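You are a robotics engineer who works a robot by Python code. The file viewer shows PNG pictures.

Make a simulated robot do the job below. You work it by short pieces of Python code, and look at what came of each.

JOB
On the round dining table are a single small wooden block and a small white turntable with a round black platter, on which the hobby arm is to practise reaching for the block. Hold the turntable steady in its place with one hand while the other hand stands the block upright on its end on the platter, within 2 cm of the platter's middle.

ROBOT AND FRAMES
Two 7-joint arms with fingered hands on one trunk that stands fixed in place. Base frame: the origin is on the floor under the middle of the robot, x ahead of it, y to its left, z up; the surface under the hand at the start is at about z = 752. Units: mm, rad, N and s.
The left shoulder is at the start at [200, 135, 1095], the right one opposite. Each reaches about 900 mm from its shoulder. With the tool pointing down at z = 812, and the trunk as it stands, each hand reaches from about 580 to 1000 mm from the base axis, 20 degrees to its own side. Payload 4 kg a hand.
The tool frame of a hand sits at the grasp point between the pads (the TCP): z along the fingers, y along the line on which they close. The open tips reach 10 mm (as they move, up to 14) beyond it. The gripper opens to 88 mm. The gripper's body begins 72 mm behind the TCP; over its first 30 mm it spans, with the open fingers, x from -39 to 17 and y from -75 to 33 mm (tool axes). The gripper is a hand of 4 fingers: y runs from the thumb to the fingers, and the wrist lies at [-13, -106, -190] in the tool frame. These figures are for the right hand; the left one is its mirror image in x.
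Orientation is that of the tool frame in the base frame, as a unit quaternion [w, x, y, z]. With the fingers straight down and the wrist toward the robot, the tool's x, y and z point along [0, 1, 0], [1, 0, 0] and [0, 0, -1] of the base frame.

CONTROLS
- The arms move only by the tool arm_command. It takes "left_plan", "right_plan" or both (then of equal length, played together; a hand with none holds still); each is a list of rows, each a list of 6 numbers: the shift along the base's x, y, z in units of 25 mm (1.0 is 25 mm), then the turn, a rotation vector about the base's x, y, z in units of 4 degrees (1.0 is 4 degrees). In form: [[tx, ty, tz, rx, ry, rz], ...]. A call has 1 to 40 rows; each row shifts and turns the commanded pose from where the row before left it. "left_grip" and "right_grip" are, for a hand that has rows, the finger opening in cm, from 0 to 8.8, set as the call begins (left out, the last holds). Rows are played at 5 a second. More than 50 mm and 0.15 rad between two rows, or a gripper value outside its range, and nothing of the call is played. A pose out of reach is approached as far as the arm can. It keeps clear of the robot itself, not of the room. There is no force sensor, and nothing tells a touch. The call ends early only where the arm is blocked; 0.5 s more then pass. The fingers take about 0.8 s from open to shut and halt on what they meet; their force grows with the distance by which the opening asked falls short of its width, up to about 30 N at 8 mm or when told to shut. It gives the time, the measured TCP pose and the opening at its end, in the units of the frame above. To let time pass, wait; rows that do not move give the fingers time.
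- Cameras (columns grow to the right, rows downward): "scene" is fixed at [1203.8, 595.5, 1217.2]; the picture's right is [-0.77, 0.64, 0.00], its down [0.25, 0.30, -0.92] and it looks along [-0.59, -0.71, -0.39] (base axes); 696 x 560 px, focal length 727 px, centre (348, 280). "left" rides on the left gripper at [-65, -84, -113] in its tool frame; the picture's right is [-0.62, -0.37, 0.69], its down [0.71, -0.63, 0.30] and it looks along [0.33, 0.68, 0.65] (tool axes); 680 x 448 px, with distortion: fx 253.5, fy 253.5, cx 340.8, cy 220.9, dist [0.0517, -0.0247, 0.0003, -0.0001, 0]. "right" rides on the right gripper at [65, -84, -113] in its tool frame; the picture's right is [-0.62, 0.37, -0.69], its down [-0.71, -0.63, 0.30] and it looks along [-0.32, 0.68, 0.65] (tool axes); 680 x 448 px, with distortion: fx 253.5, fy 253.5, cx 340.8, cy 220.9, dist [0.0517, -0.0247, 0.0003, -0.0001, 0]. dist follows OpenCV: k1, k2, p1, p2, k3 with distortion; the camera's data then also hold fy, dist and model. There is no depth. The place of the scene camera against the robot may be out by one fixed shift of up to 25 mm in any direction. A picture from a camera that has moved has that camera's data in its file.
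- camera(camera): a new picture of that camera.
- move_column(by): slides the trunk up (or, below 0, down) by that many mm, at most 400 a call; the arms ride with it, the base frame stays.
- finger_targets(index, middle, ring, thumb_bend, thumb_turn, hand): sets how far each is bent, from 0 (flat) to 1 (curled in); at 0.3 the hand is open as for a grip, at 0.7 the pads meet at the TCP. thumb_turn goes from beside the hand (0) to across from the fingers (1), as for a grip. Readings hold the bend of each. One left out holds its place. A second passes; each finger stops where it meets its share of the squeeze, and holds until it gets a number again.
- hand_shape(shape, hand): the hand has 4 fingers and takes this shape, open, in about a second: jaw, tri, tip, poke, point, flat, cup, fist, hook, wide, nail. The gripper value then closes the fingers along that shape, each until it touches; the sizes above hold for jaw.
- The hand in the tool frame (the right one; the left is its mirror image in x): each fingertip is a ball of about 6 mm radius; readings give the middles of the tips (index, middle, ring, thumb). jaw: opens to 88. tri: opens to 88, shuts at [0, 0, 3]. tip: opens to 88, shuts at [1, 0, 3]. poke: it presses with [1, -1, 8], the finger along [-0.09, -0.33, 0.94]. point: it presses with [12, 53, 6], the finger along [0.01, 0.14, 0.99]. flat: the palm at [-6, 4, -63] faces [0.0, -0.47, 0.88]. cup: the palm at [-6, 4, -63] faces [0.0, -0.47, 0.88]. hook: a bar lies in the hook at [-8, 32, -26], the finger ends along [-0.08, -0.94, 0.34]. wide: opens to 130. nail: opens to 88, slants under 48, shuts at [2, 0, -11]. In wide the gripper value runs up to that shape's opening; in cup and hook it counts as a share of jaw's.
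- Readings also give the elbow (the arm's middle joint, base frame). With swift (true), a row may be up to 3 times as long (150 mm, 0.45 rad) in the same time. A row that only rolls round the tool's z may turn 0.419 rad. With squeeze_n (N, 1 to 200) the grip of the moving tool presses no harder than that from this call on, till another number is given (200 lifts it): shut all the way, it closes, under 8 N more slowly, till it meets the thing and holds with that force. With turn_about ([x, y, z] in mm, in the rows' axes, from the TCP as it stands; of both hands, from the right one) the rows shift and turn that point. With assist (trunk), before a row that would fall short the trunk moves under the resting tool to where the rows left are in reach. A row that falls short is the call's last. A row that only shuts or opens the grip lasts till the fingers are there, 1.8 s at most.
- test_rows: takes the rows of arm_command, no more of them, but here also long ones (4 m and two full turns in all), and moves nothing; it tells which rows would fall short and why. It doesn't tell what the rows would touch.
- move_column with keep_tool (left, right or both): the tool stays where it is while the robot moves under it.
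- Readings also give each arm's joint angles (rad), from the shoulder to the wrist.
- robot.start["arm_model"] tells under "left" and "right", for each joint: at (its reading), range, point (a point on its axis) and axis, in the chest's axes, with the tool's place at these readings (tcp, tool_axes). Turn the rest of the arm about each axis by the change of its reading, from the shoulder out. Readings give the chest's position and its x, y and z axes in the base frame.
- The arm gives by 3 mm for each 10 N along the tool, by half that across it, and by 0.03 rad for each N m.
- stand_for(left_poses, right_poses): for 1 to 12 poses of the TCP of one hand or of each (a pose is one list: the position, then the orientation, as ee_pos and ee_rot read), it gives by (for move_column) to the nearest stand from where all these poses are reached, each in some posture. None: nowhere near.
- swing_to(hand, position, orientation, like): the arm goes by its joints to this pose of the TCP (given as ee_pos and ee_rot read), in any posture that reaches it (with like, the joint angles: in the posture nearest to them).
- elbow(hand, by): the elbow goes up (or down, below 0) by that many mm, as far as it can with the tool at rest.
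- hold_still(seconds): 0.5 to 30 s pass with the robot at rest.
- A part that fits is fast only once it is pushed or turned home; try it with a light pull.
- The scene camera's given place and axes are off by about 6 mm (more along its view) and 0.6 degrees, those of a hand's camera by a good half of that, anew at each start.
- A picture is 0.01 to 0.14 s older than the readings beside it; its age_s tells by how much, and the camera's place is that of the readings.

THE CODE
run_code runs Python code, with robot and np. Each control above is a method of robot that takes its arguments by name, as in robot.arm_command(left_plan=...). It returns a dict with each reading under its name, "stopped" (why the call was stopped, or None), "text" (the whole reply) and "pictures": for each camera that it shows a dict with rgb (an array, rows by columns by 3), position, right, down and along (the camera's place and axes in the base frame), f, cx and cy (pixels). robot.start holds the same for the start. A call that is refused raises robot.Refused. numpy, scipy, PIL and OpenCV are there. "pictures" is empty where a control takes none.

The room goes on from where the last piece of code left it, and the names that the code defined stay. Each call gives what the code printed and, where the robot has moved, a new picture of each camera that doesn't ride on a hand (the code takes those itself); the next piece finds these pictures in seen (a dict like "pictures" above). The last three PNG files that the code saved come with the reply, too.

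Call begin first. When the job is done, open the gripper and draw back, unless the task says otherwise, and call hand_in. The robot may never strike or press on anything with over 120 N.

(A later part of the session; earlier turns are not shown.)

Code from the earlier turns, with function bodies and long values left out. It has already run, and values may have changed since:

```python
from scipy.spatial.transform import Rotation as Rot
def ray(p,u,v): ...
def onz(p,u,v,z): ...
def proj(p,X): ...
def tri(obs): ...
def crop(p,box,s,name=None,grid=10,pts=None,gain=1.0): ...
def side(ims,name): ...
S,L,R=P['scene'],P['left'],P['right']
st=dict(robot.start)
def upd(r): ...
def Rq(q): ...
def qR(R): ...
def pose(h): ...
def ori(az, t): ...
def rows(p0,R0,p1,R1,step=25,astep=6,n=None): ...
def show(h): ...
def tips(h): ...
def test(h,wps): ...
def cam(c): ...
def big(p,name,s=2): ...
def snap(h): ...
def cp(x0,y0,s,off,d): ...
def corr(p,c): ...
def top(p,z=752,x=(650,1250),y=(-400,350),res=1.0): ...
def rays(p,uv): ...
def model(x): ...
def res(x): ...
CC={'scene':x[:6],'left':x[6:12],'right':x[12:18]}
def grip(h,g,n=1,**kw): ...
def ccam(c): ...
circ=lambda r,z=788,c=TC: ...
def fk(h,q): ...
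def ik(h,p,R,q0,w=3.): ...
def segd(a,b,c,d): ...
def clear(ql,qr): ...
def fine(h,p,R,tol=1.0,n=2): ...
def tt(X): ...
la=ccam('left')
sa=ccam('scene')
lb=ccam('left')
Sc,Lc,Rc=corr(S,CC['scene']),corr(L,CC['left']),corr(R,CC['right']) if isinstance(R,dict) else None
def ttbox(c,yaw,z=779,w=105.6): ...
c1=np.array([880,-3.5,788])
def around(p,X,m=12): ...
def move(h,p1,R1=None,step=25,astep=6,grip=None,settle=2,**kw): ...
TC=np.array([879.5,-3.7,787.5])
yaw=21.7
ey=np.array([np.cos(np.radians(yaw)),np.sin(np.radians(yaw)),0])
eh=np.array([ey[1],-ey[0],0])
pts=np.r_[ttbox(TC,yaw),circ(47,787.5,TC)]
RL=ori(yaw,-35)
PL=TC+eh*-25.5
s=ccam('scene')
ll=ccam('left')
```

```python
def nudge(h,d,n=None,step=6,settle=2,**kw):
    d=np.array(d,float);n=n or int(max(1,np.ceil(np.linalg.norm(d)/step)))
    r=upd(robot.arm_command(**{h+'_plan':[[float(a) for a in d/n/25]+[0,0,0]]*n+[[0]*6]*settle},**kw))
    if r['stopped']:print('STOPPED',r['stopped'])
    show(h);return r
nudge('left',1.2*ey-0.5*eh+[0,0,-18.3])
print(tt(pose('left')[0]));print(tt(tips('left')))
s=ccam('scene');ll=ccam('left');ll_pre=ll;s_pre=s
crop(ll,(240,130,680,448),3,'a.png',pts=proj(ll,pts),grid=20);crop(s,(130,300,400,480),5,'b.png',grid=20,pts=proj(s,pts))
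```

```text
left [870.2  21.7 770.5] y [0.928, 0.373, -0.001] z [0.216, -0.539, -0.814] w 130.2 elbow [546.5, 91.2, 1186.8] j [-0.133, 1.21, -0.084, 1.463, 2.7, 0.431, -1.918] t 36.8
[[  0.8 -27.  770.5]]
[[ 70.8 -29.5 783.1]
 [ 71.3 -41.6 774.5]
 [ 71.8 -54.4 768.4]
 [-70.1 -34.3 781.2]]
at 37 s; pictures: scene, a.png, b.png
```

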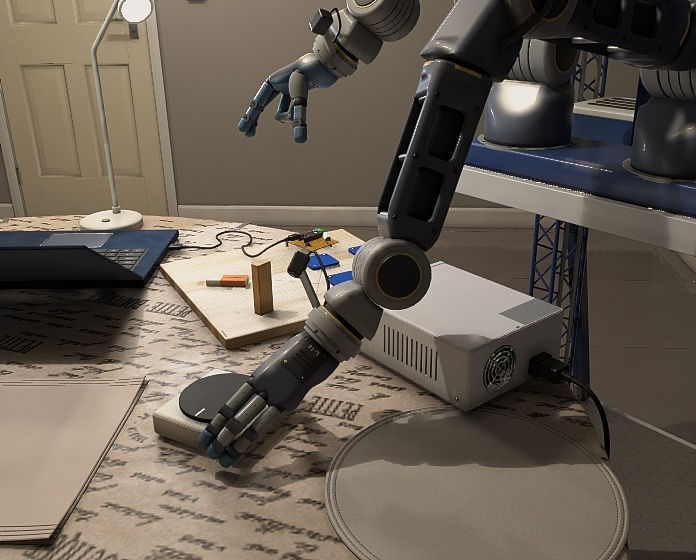

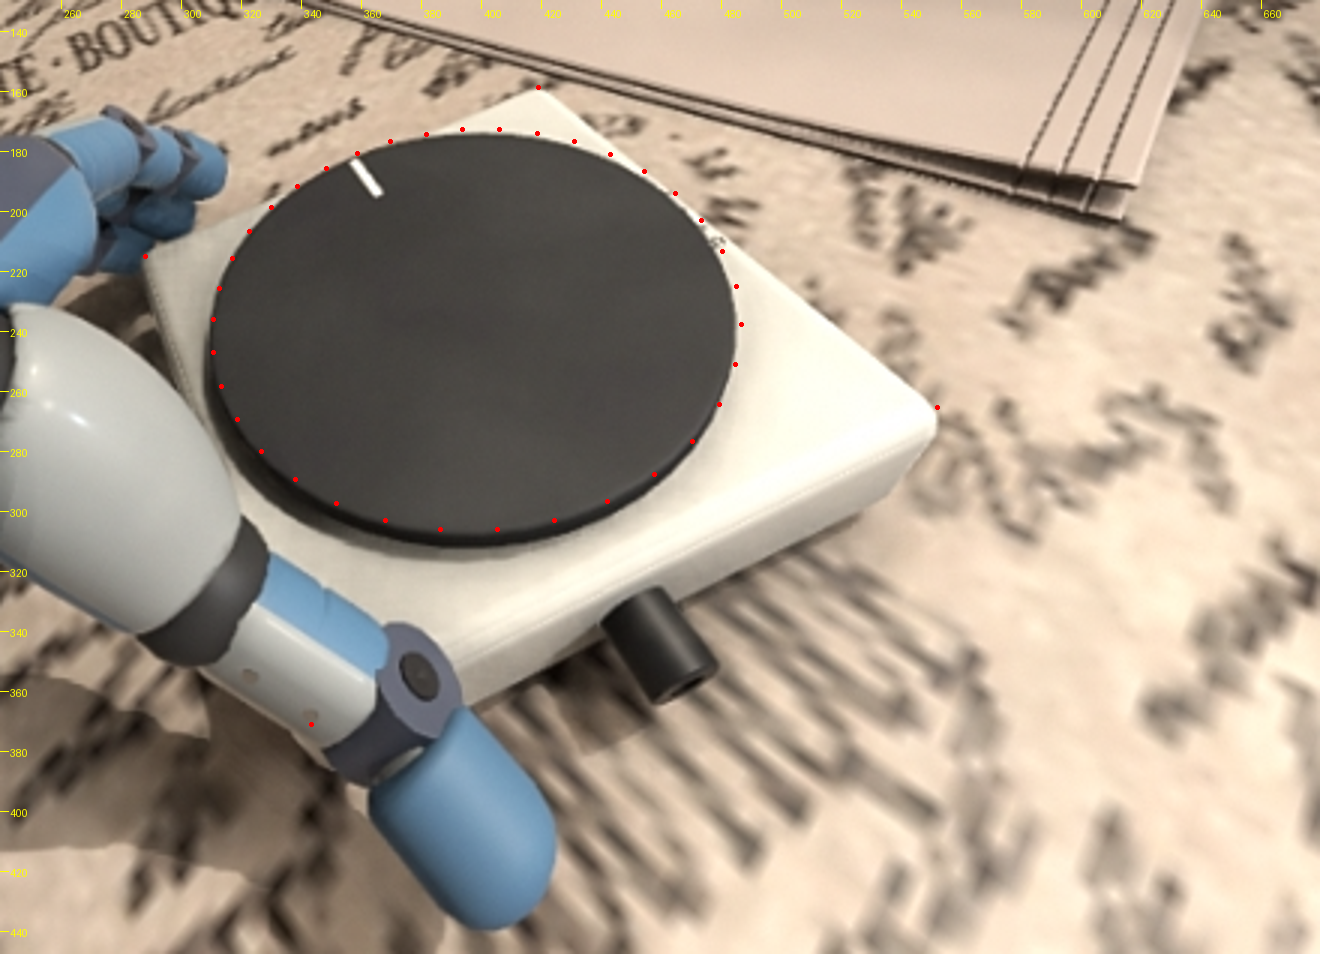

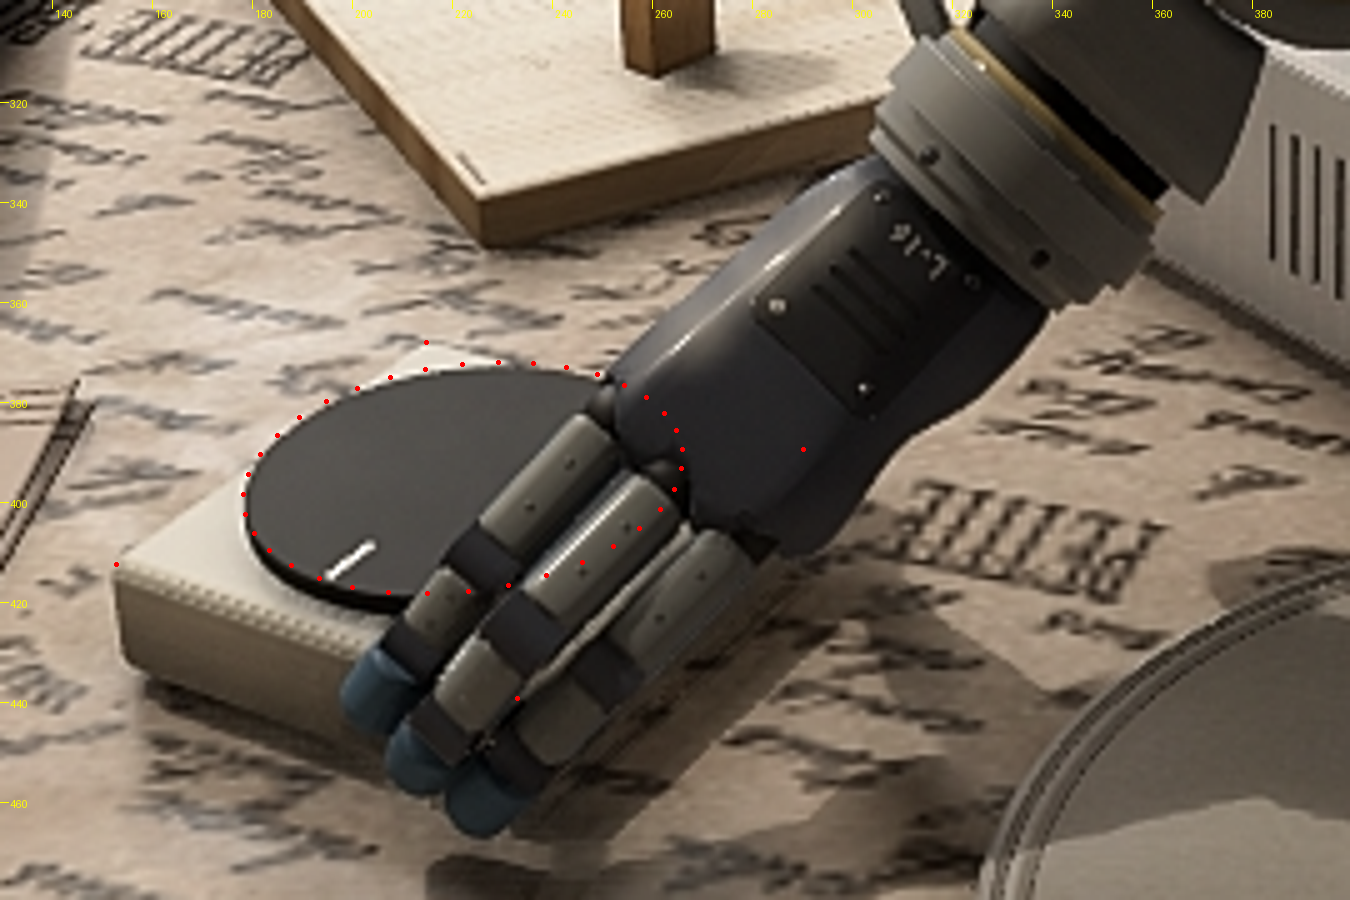

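```python
grip('left',11.4,3,squeeze_n=7)
grip('left',9.4,6,squeeze_n=7)
show('left');print(tt(tips('left')))
s=ccam('scene');ll=ccam('left')
crop(ll,(240,130,680,448),3,'a.png',pts=proj(ll,pts),grid=20);crop(s,(130,300,400,480),5,'b.png',grid=20,pts=proj(s,pts))
```

```text
left w 111.3 [0.22, 0.23, 0.21, 0.0, 1.0] [[-5.6, 62.3, -4.7], [8.9, 61.0, -3.2], [22.6, 62.1, -6.0], [-1.1, -62.1, -6.2]] None
left w 110.7 [0.22, 0.23, 0.21, 0.0, 1.0] [[-4.8, 61.7, -5.2], [8.9, 61.0, -3.2], [23.4, 60.8, -7.1], [-1.1, -61.4, -4.6]] None
left [872.3  21.4 771.8] y [0.927, 0.376, -0.0] z [0.217, -0.537, -0.815] w 110.7 elbow [546.7, 93.3, 1188.1] j [-0.136, 1.21, -0.087, 1.464, 2.707, 0.433, -1.92] t 40.0
[[ 64.3 -25.5 778.8]
 [ 63.5 -35.5 769.2]
 [ 63.2 -49.6 764. ]
 [-58.8 -27.3 776.2]]
at 40 s; pictures: scene, a.png, b.png
```

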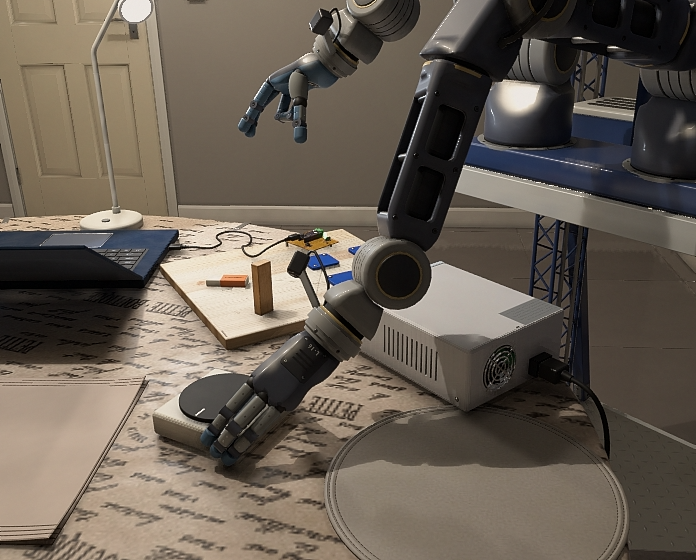

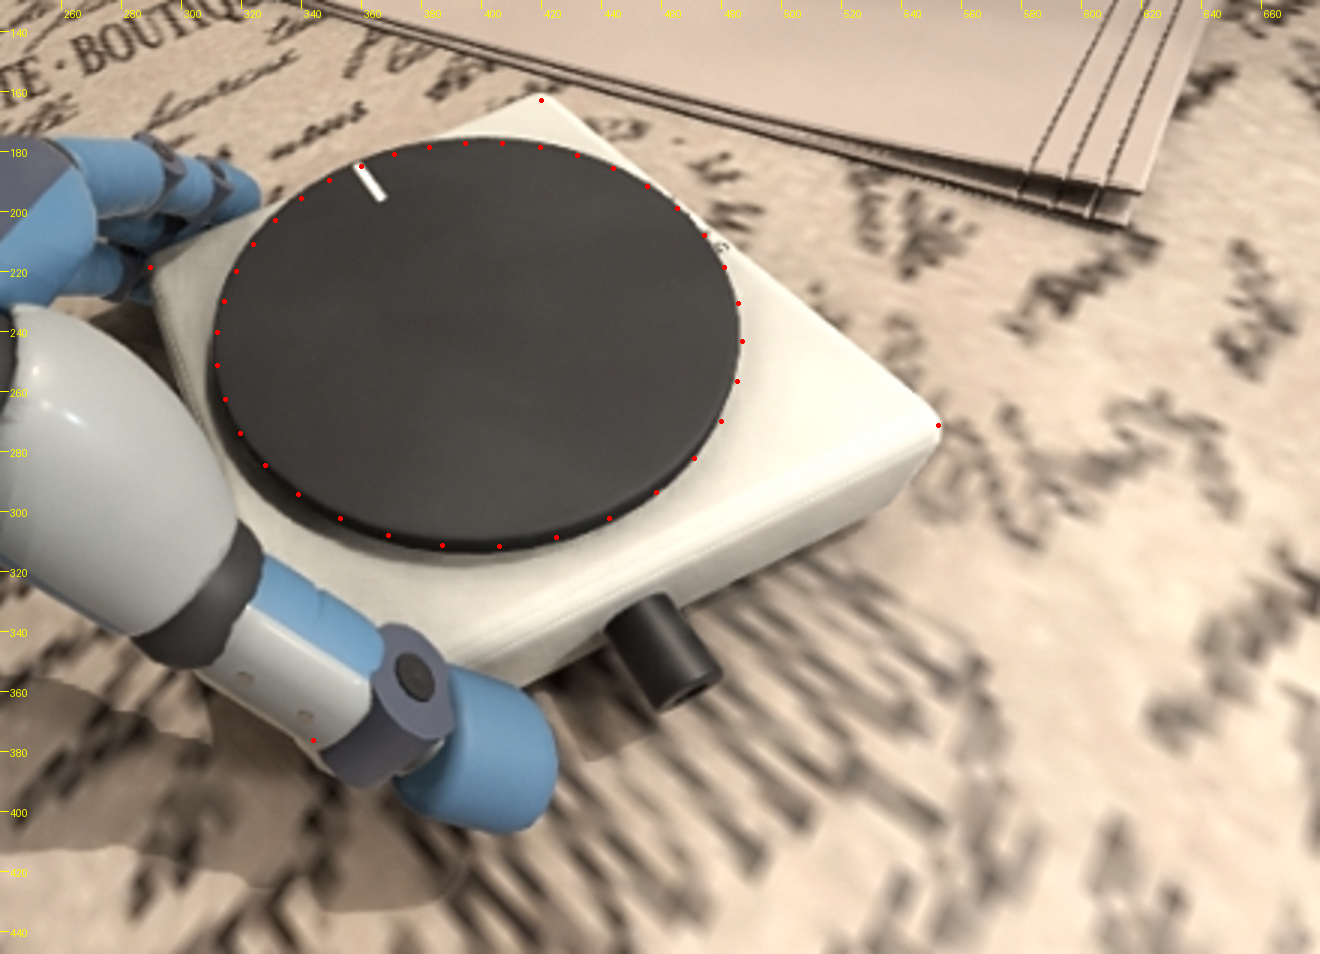

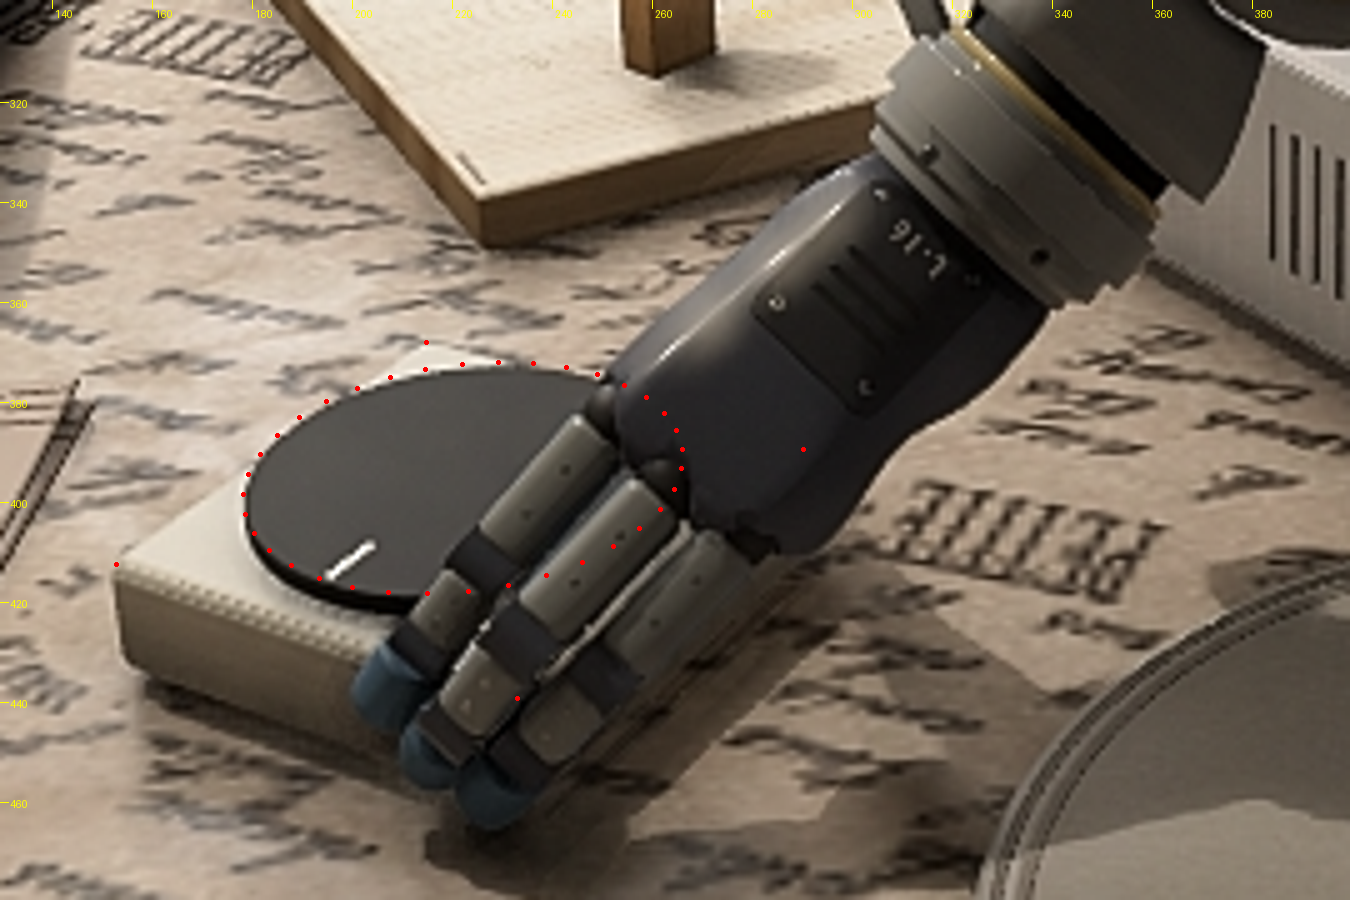

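```python
grip('left',9.0,5,squeeze_n=14)
show('left');print(tt(tips('left')))
s=ccam('scene');ll=ccam('left')
crop(ll,(240,130,680,448),3,'a.png',pts=proj(ll,pts),grid=20);crop(s,(130,300,400,480),5,'b.png',grid=20,pts=proj(s,pts))
```

```text
left w 109.7 [0.23, 0.24, 0.22, 0.0, 1.0] [[-4.4, 59.6, -4.0], [8.9, 59.6, -2.3], [23.3, 61.2, -6.7], [-1.1, -61.4, -4.6]] None
left [872.7  21.6 772.3] y [0.927, 0.376, 0.001] z [0.219, -0.538, -0.814] w 109.7 elbow [546.7, 93.3, 1188.1] j [-0.134, 1.208, -0.086, 1.463, 2.705, 0.431, -1.918] t 41.3
[[ 62.6 -25.2 778.1]
 [ 62.6 -35.  769. ]
 [ 64.1 -49.3 764.3]
 [-58.4 -27.4 776.6]]
at 41 s; pictures: scene, a.png, b.png
```

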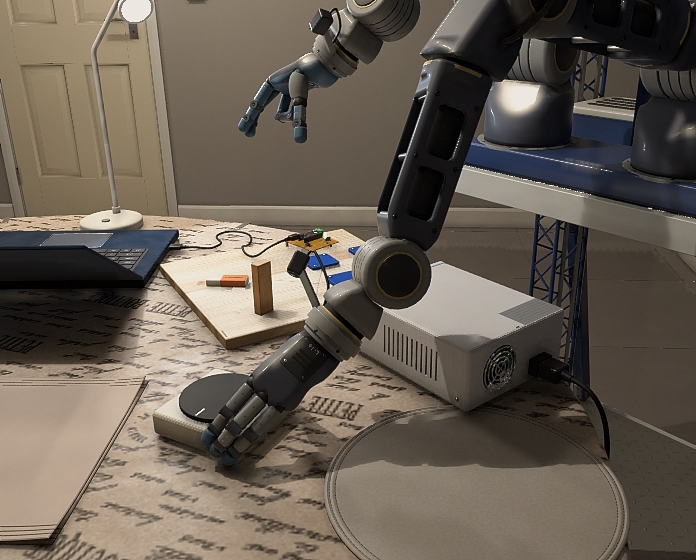

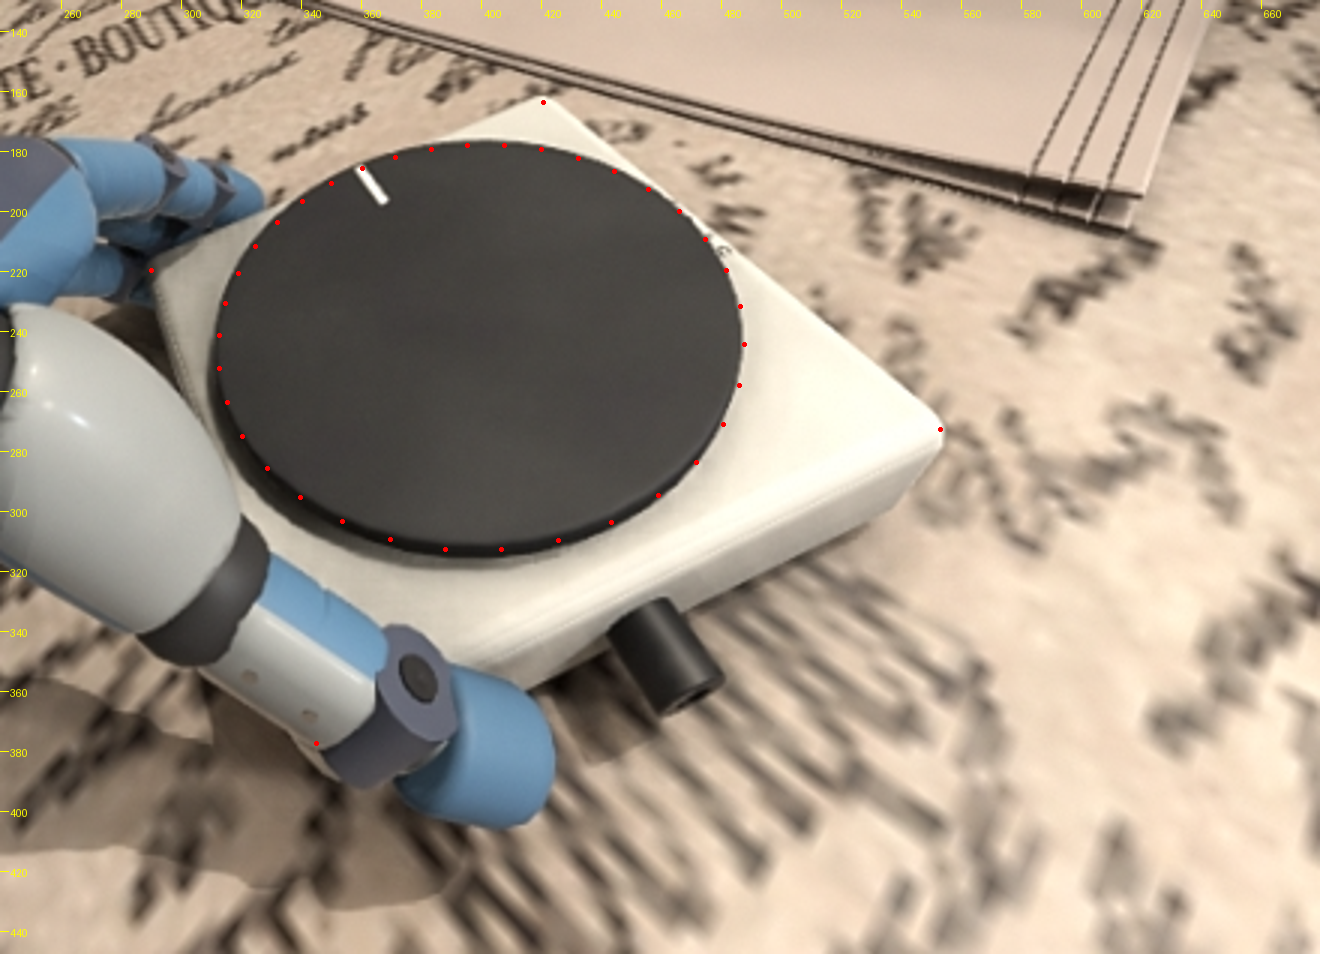

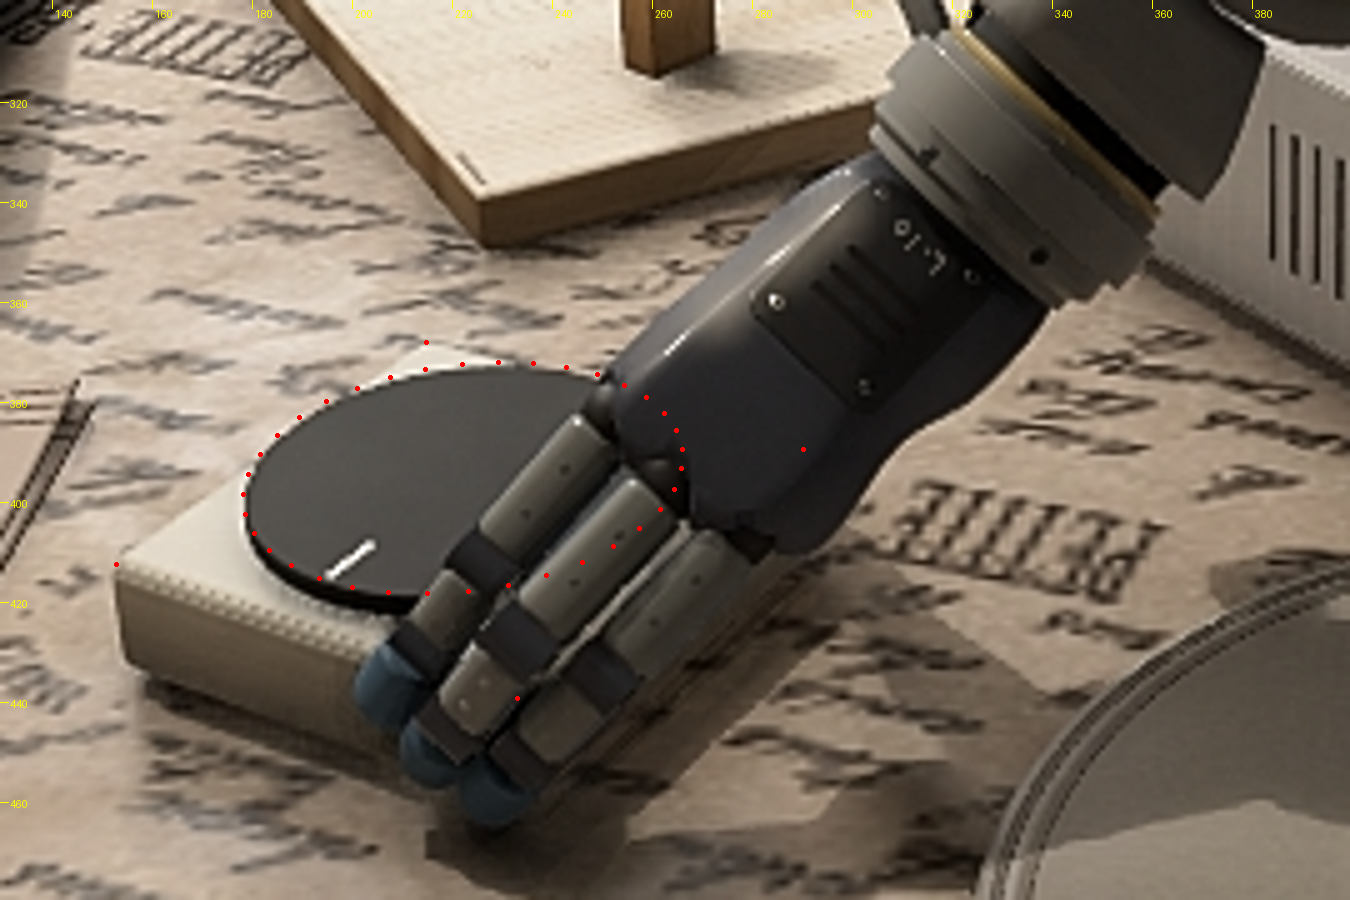

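```python
LH=pose('left')[0].copy()
grip('right',1.3,3);grip('right',5.5,3)
BC=np.array([708.6,-182.2,769.2]);byaw=9.0
RR=ori(byaw-90,30);bx_=np.array([np.cos(np.radians(byaw)),np.sin(np.radians(byaw)),0]);by_=np.array([-bx_[1],bx_[0],0])
PR=BC-1.5*bx_;PR[2]=826
def blk(c,R=None,dims=(24,13.1,74.5)):
    if R is None:R=Rot.from_euler('z',byaw,degrees=True)
    return np.array([c+R.apply([sx*dims[0]/2,sy*dims[1]/2,z]) for z in(0,dims[2]) for sx,sy in [(1,-1),(1,1),(-1,1),(-1,-1)]])
RP=ori(10,30)
test('right',[(PR+[0,0,60],RR),(PR,RR),(PR+[0,0,90],RR),((860,-110,916),RP),((880,-4,890),RP),((880,-4,845),RP)])
move('right',PR+[0,0,55],RR,step=20);show('left')
s=ccam('scene');rr=ccam('right')
crop(rr,(200,180,460,420),4,'a.png',pts=proj(rr,blk(BC)),grid=20);crop(s,(200,180,340,330),6,'b.png',grid=20,pts=proj(s,np.r_[blk(BC),tips('right')]))
```

```text
right w 11.2 [0.64, 0.64, 0.95, 0.65, 1.0] [[7.0, 11.5, 3.8], [-6.4, 12.1, 3.0], [-21.0, -6.1, -46.2], [-0.4, -13.7, 3.2]] None
right w 54.7 [0.45, 0.45, 0.95, 0.45, 1.0] [[6.9, 33.2, 3.3], [-7.1, 33.1, 3.8], [-21.0, -6.1, -46.2], [0.1, -34.2, 2.5]] None
every row is in reach
right fingertips at the last pose, as now bent (base frame): [[910.0, 10.0, 847.0], [912.0, -1.0, 839.0], [880.0, -45.0, 875.0], [845.0, -8.0, 844.0]]
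right [ 704.2 -182.9  882.6] y [0.16, -0.987, 0.006] z [0.498, 0.075, -0.864] w 54.6 elbow [461.4, -98.7, 1343.4] j [-0.136, 0.721, -0.035, 2.162, 1.171, -0.665, 0.449] t 46.8
left [871.2  23.  772.4] y [0.926, 0.377, 0.004] z [0.221, -0.535, -0.815] w 107.9 elbow [546.8, 92.0, 1187.5] j [-0.136, 1.208, -0.089, 1.464, 2.707, 0.433, -1.922] t 46.8
at 47 s; pictures: scene, a.png, b.png
```

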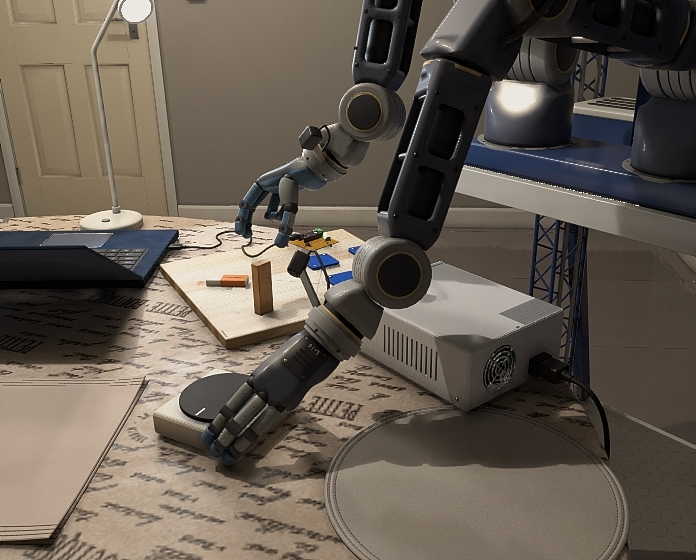

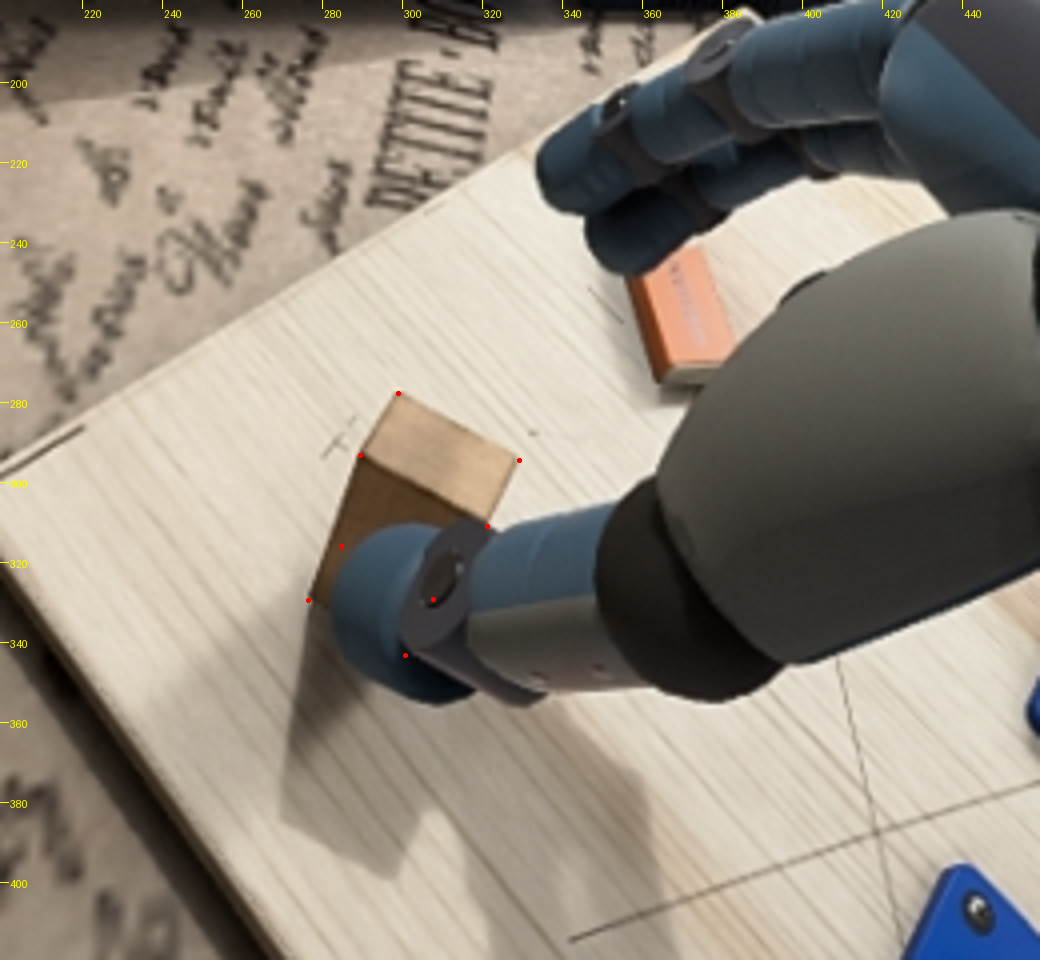

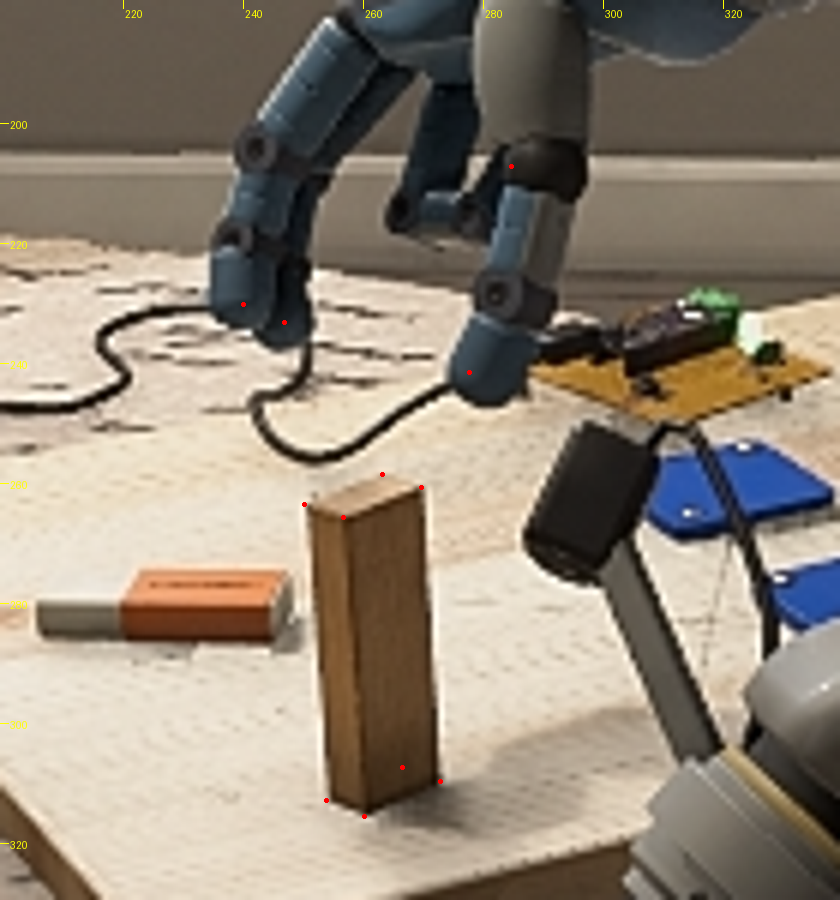

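```python
def bb(X):
    d=np.atleast_2d(X)-BC;return np.c_[d@bx_,d@by_,np.atleast_2d(X)[:,2]]
nudge('right',[2.2,-0.2,-28],step=8);print(bb(tips('right')))
rr=ccam('right');a1=crop(rr,(240,200,420,400),4,pts=proj(rr,blk(BC)),grid=20)
p=pose('right')[0];d=PR-0.9*by_-p;d[:2]*=.6
nudge('right',d,step=6);print(bb(tips('right')))
s=ccam('scene');rr=ccam('right')
side([a1,crop(rr,(240,200,420,400),4,pts=proj(rr,blk(BC)),grid=20)],'a.png');crop(s,(200,200,340,330),6,'b.png',grid=20,pts=proj(s,np.r_[blk(BC),tips('right')]))
```

```text
right [ 709.2 -183.1  854.2] y [0.16, -0.987, 0.006] z [0.498, 0.075, -0.864] w 54.6 elbow [484.5, -101.1, 1317.3] j [-0.127, 0.805, -0.026, 2.128, 1.117, -0.688, 0.517] t 48.1
[[  8.2 -34.2 855. ]
 [ -3.7 -34.1 847.5]
 [-41.    5.2 883.5]
 [  1.7  33.2 851.9]]
right [ 707.7 -182.1  826.4] y [0.16, -0.987, 0.006] z [0.498, 0.075, -0.864] w 54.6 elbow [498.9, -101.5, 1294.8] j [-0.119, 0.881, -0.016, 2.11, 1.059, -0.723, 0.592] t 49.6
[[  6.9 -32.9 827.2]
 [ -5.  -32.9 819.7]
 [-42.3   6.4 855.7]
 [  0.4  34.4 824.1]]
at 50 s; pictures: scene, a.png, b.png
```

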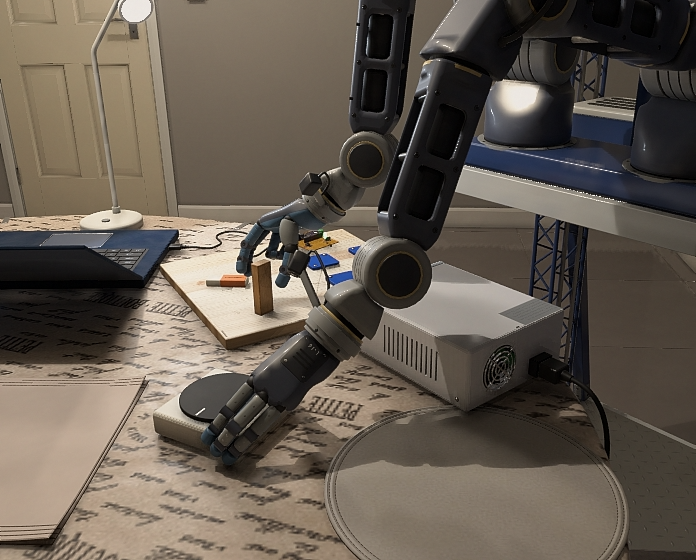

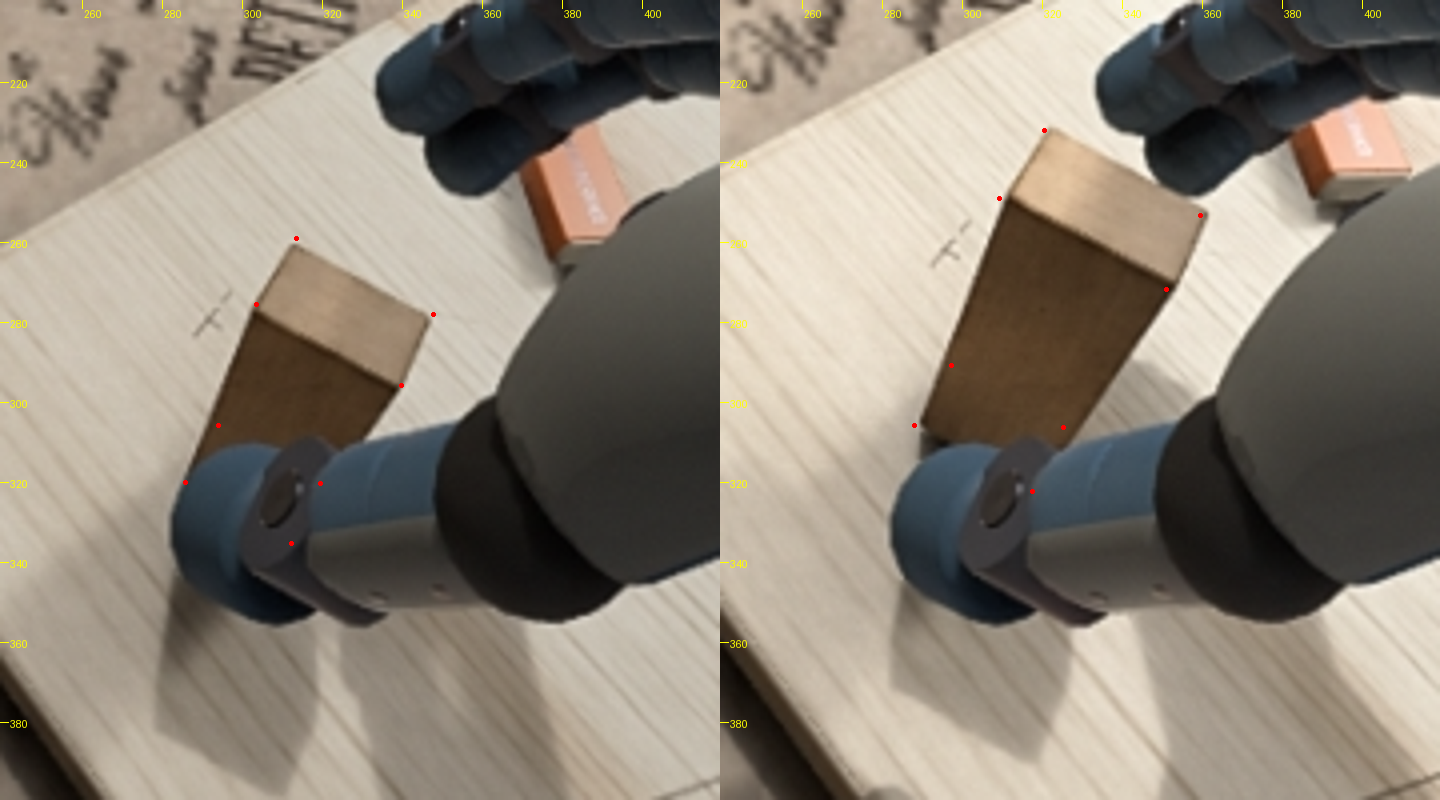

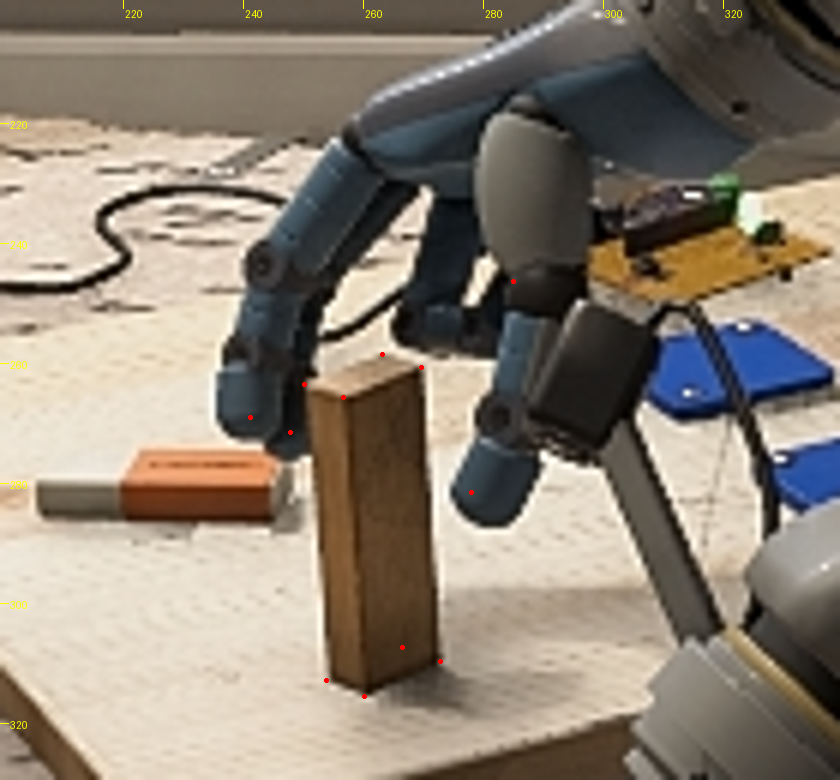

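```python
nudge('right',[-1.5,-1.3,0])
grip('right',2.4,3,squeeze_n=6);print(bb(tips('right')))
rr=ccam('right');a1=crop(rr,(260,200,420,360),4,pts=proj(rr,blk(BC)),grid=20);r_pre=rr
grip('right',0,5,squeeze_n=6);print(bb(tips('right')));show('right')
s=ccam('scene');rr=ccam('right');G0=pose('right');r_grip=rr
side([a1,crop(rr,(260,200,420,360),4,pts=proj(rr,blk(BC)),grid=20)],'a.png');crop(s,(200,200,340,330),6,'b.png',grid=20,pts=proj(s,np.r_[blk(BC)]))
```

```text
right [ 707.6 -183.3  825.8] y [0.16, -0.987, 0.006] z [0.498, 0.075, -0.864] w 54.6 elbow [499.2, -100.3, 1294.8] j [-0.115, 0.88, -0.016, 2.112, 1.054, -0.721, 0.595] t 50.3
right w 22.2 [0.59, 0.59, 0.95, 0.61, 1.0] [[7.2, 17.6, 2.8], [-6.9, 18.0, 2.9], [-21.0, -6.1, -46.2], [-0.3, -18.7, 3.2]] None
[[  6.6 -18.4 827.1]
 [ -5.5 -18.9 819.9]
 [-42.5   5.3 855.1]
 [  0.2  17.8 822.8]]
right w 9.9 [0.65, 0.66, 0.99, 0.65, 1.0] [[7.4, 10.6, 4.5], [-8.3, 11.0, 3.3], [-20.9, -5.4, -52.2], [-0.3, -11.9, 1.7]] None
[[  7.6 -11.4 825.7]
 [ -6.5 -11.9 818.8]
 [-45.4   4.6 860.4]
 [ -0.5  11.  824.1]]
right [ 707.7 -183.2  825.8] y [0.16, -0.987, 0.006] z [0.498, 0.075, -0.864] w 9.9 elbow [499.2, -100.3, 1294.8] j [-0.115, 0.88, -0.016, 2.112, 1.054, -0.721, 0.593] t 53.4
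at 53 s; pictures: scene, a.png, b.png
```

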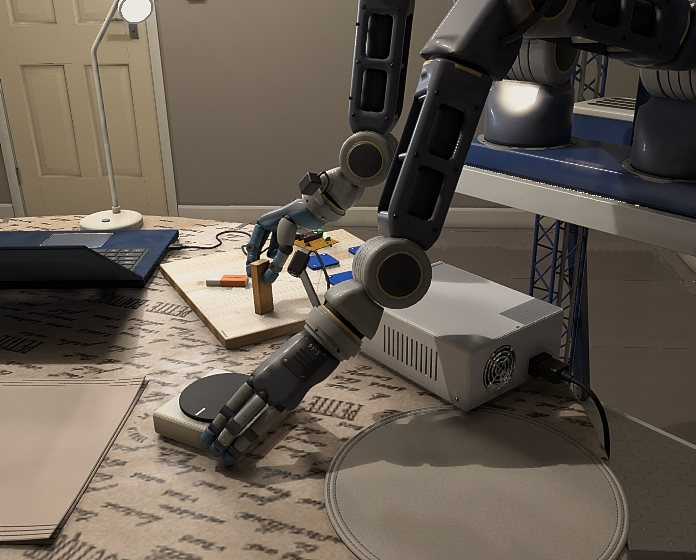

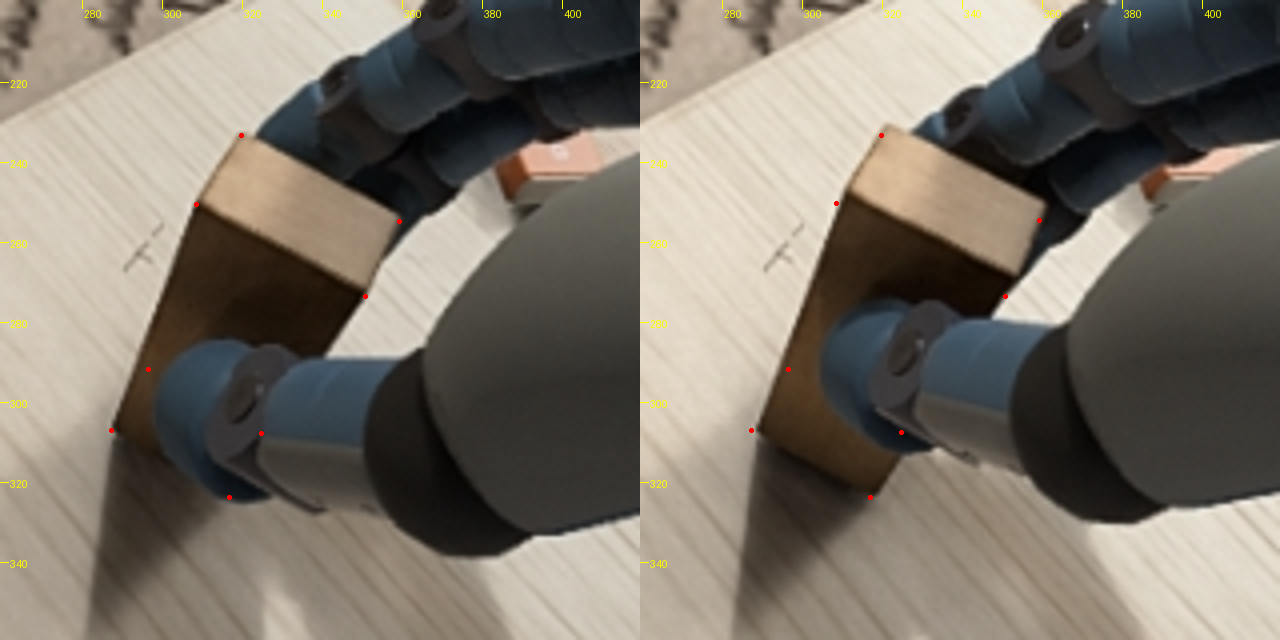

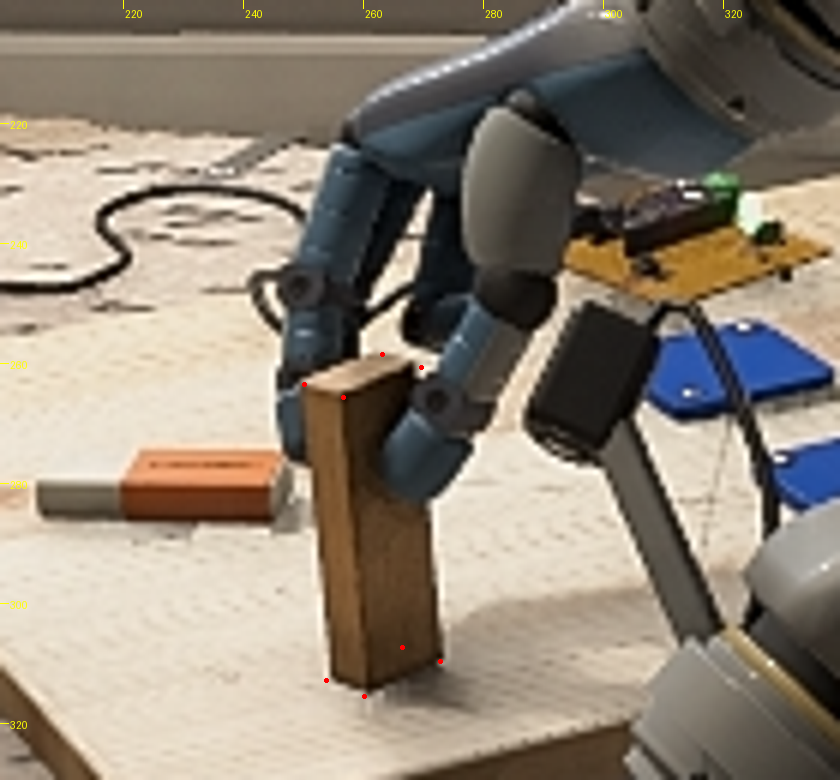

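```python
nudge('right',[0,0,24],step=6,settle=0)
nudge('right',[0,0,50],step=12)
def held():
    p,R=pose('right');T=R*G0[1].inv();return p+T.apply(blk(BC)-G0[0])
s=ccam('scene');rr=ccam('right');show('left')
crop(rr,(260,200,420,360),6,'a.png',pts=proj(rr,held()),grid=20);bx=around(s,held(),25);print(bx);crop(s,bx,9,'b.png',grid=10,pts=proj(s,held()))
```

```text
right [ 705.4 -184.4  848.4] y [0.16, -0.987, 0.006] z [0.498, 0.075, -0.864] w 9.8 elbow [484.3, -101.1, 1313.7] j [-0.124, 0.815, -0.026, 2.138, 1.089, -0.696, 0.546] t 54.5
right [ 705.3 -182.6  900.6] y [0.16, -0.987, 0.006] z [0.498, 0.075, -0.864] w 9.8 elbow [450.2, -95.8, 1347.8] j [-0.15, 0.677, -0.054, 2.166, 1.218, -0.641, 0.393] t 56.0
left [871.7  21.8 771.4] y [0.926, 0.377, 0.002] z [0.22, -0.536, -0.815] w 107.9 elbow [543.6, 90.9, 1187.9] j [-0.136, 1.206, -0.089, 1.464, 2.707, 0.433, -1.922] t 56.0
(223, 181, 297, 291)
at 56 s; pictures: scene, a.png, b.png
```

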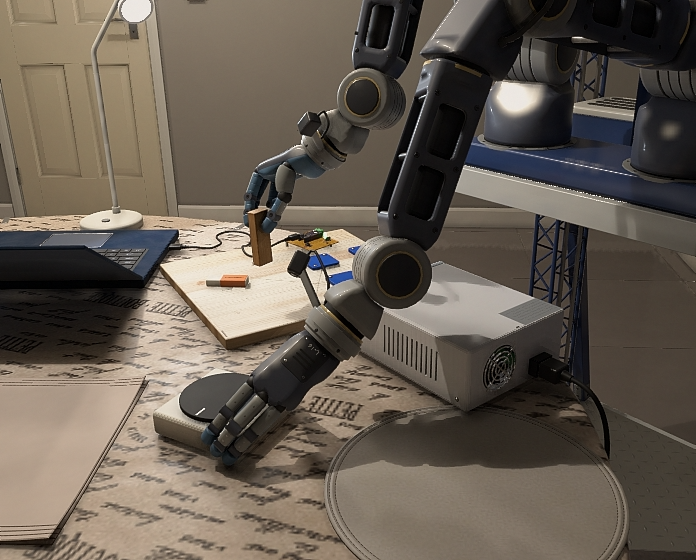

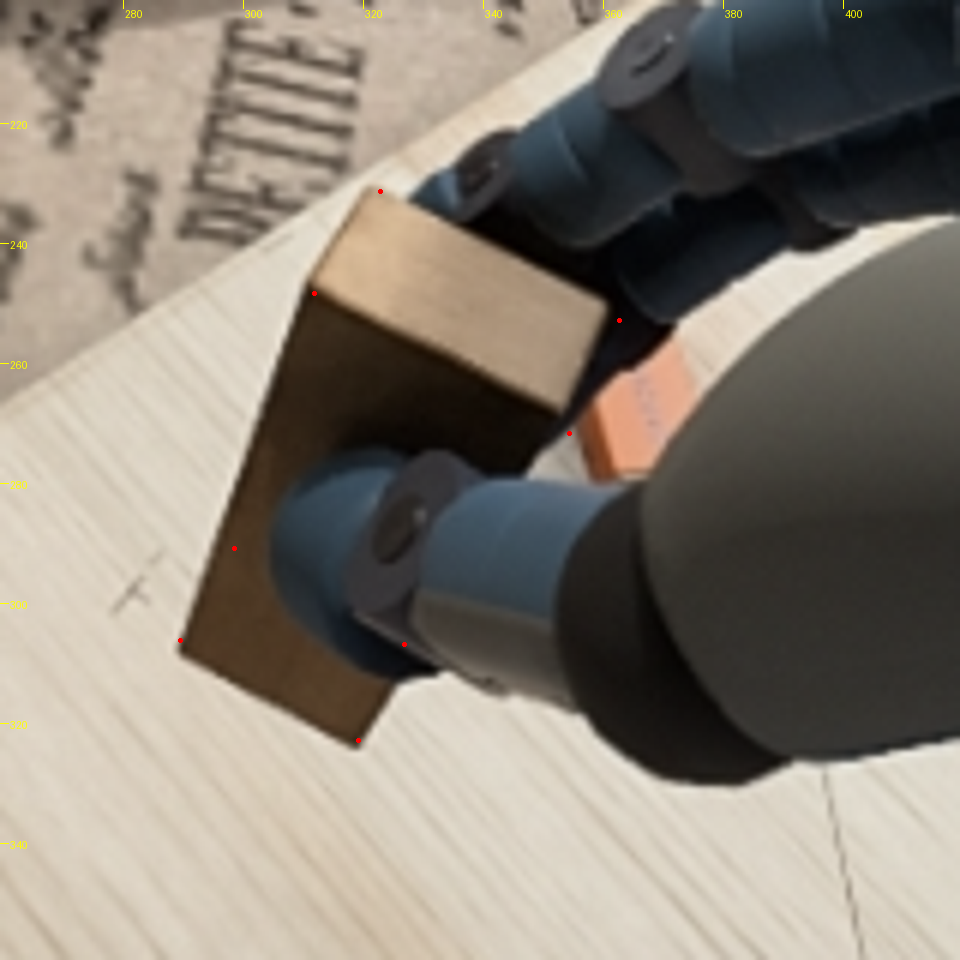

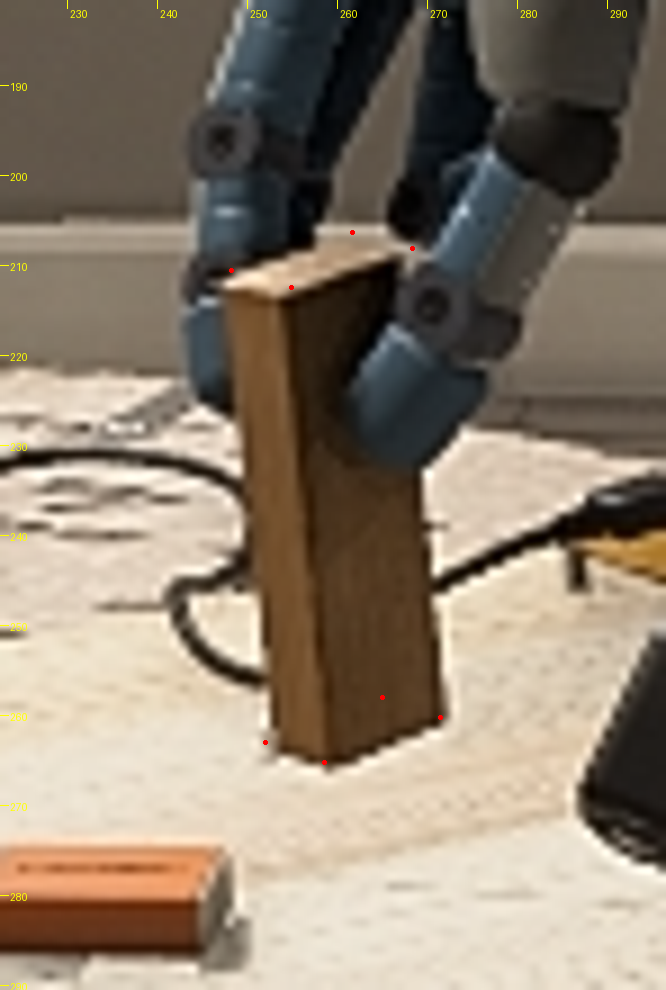

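```python
RP=Rot.from_euler('z',88,degrees=True)*G0[1]
test('right',[((845,-125,900),RP),((880,-4,875),RP),((880,-4,843),RP)])
move('right',(845,-125,900),RP,step=10,astep=3.5);show('left')
s=ccam('scene');rr=ccam('right');ll=ccam('left')
big(rr,'a.png');big(ll,'b.png')
print(clear(np.array(st['left_joint angles']),np.array(st['right_joint angles'])))
```

```text
every row is in reach
right fingertips at the last pose, as now bent (base frame): [[891.0, 4.0, 842.0], [892.0, -9.0, 836.0], [882.0, -51.0, 879.0], [869.0, -5.0, 841.0]]
right [ 847.  -128.8  899.2] y [0.993, 0.119, -0.001] z [-0.061, 0.501, -0.863] w 10.7 elbow [479.2, -347.2, 1190.2] j [0.738, 1.239, 0.986, 1.419, -0.536, 0.339, 0.059] t 61.7
left [871.8  21.8 771.7] y [0.927, 0.375, 0.003] z [0.219, -0.534, -0.817] w 107.0 elbow [547.8, 91.8, 1191.5] j [-0.136, 1.206, -0.089, 1.466, 2.705, 0.435, -1.92] t 61.7
[[268. 396. 416.]
 [393. 353. 253.]
 [557. 366. 191.]]
at 62 s; pictures: scene, a.png, b.png
```

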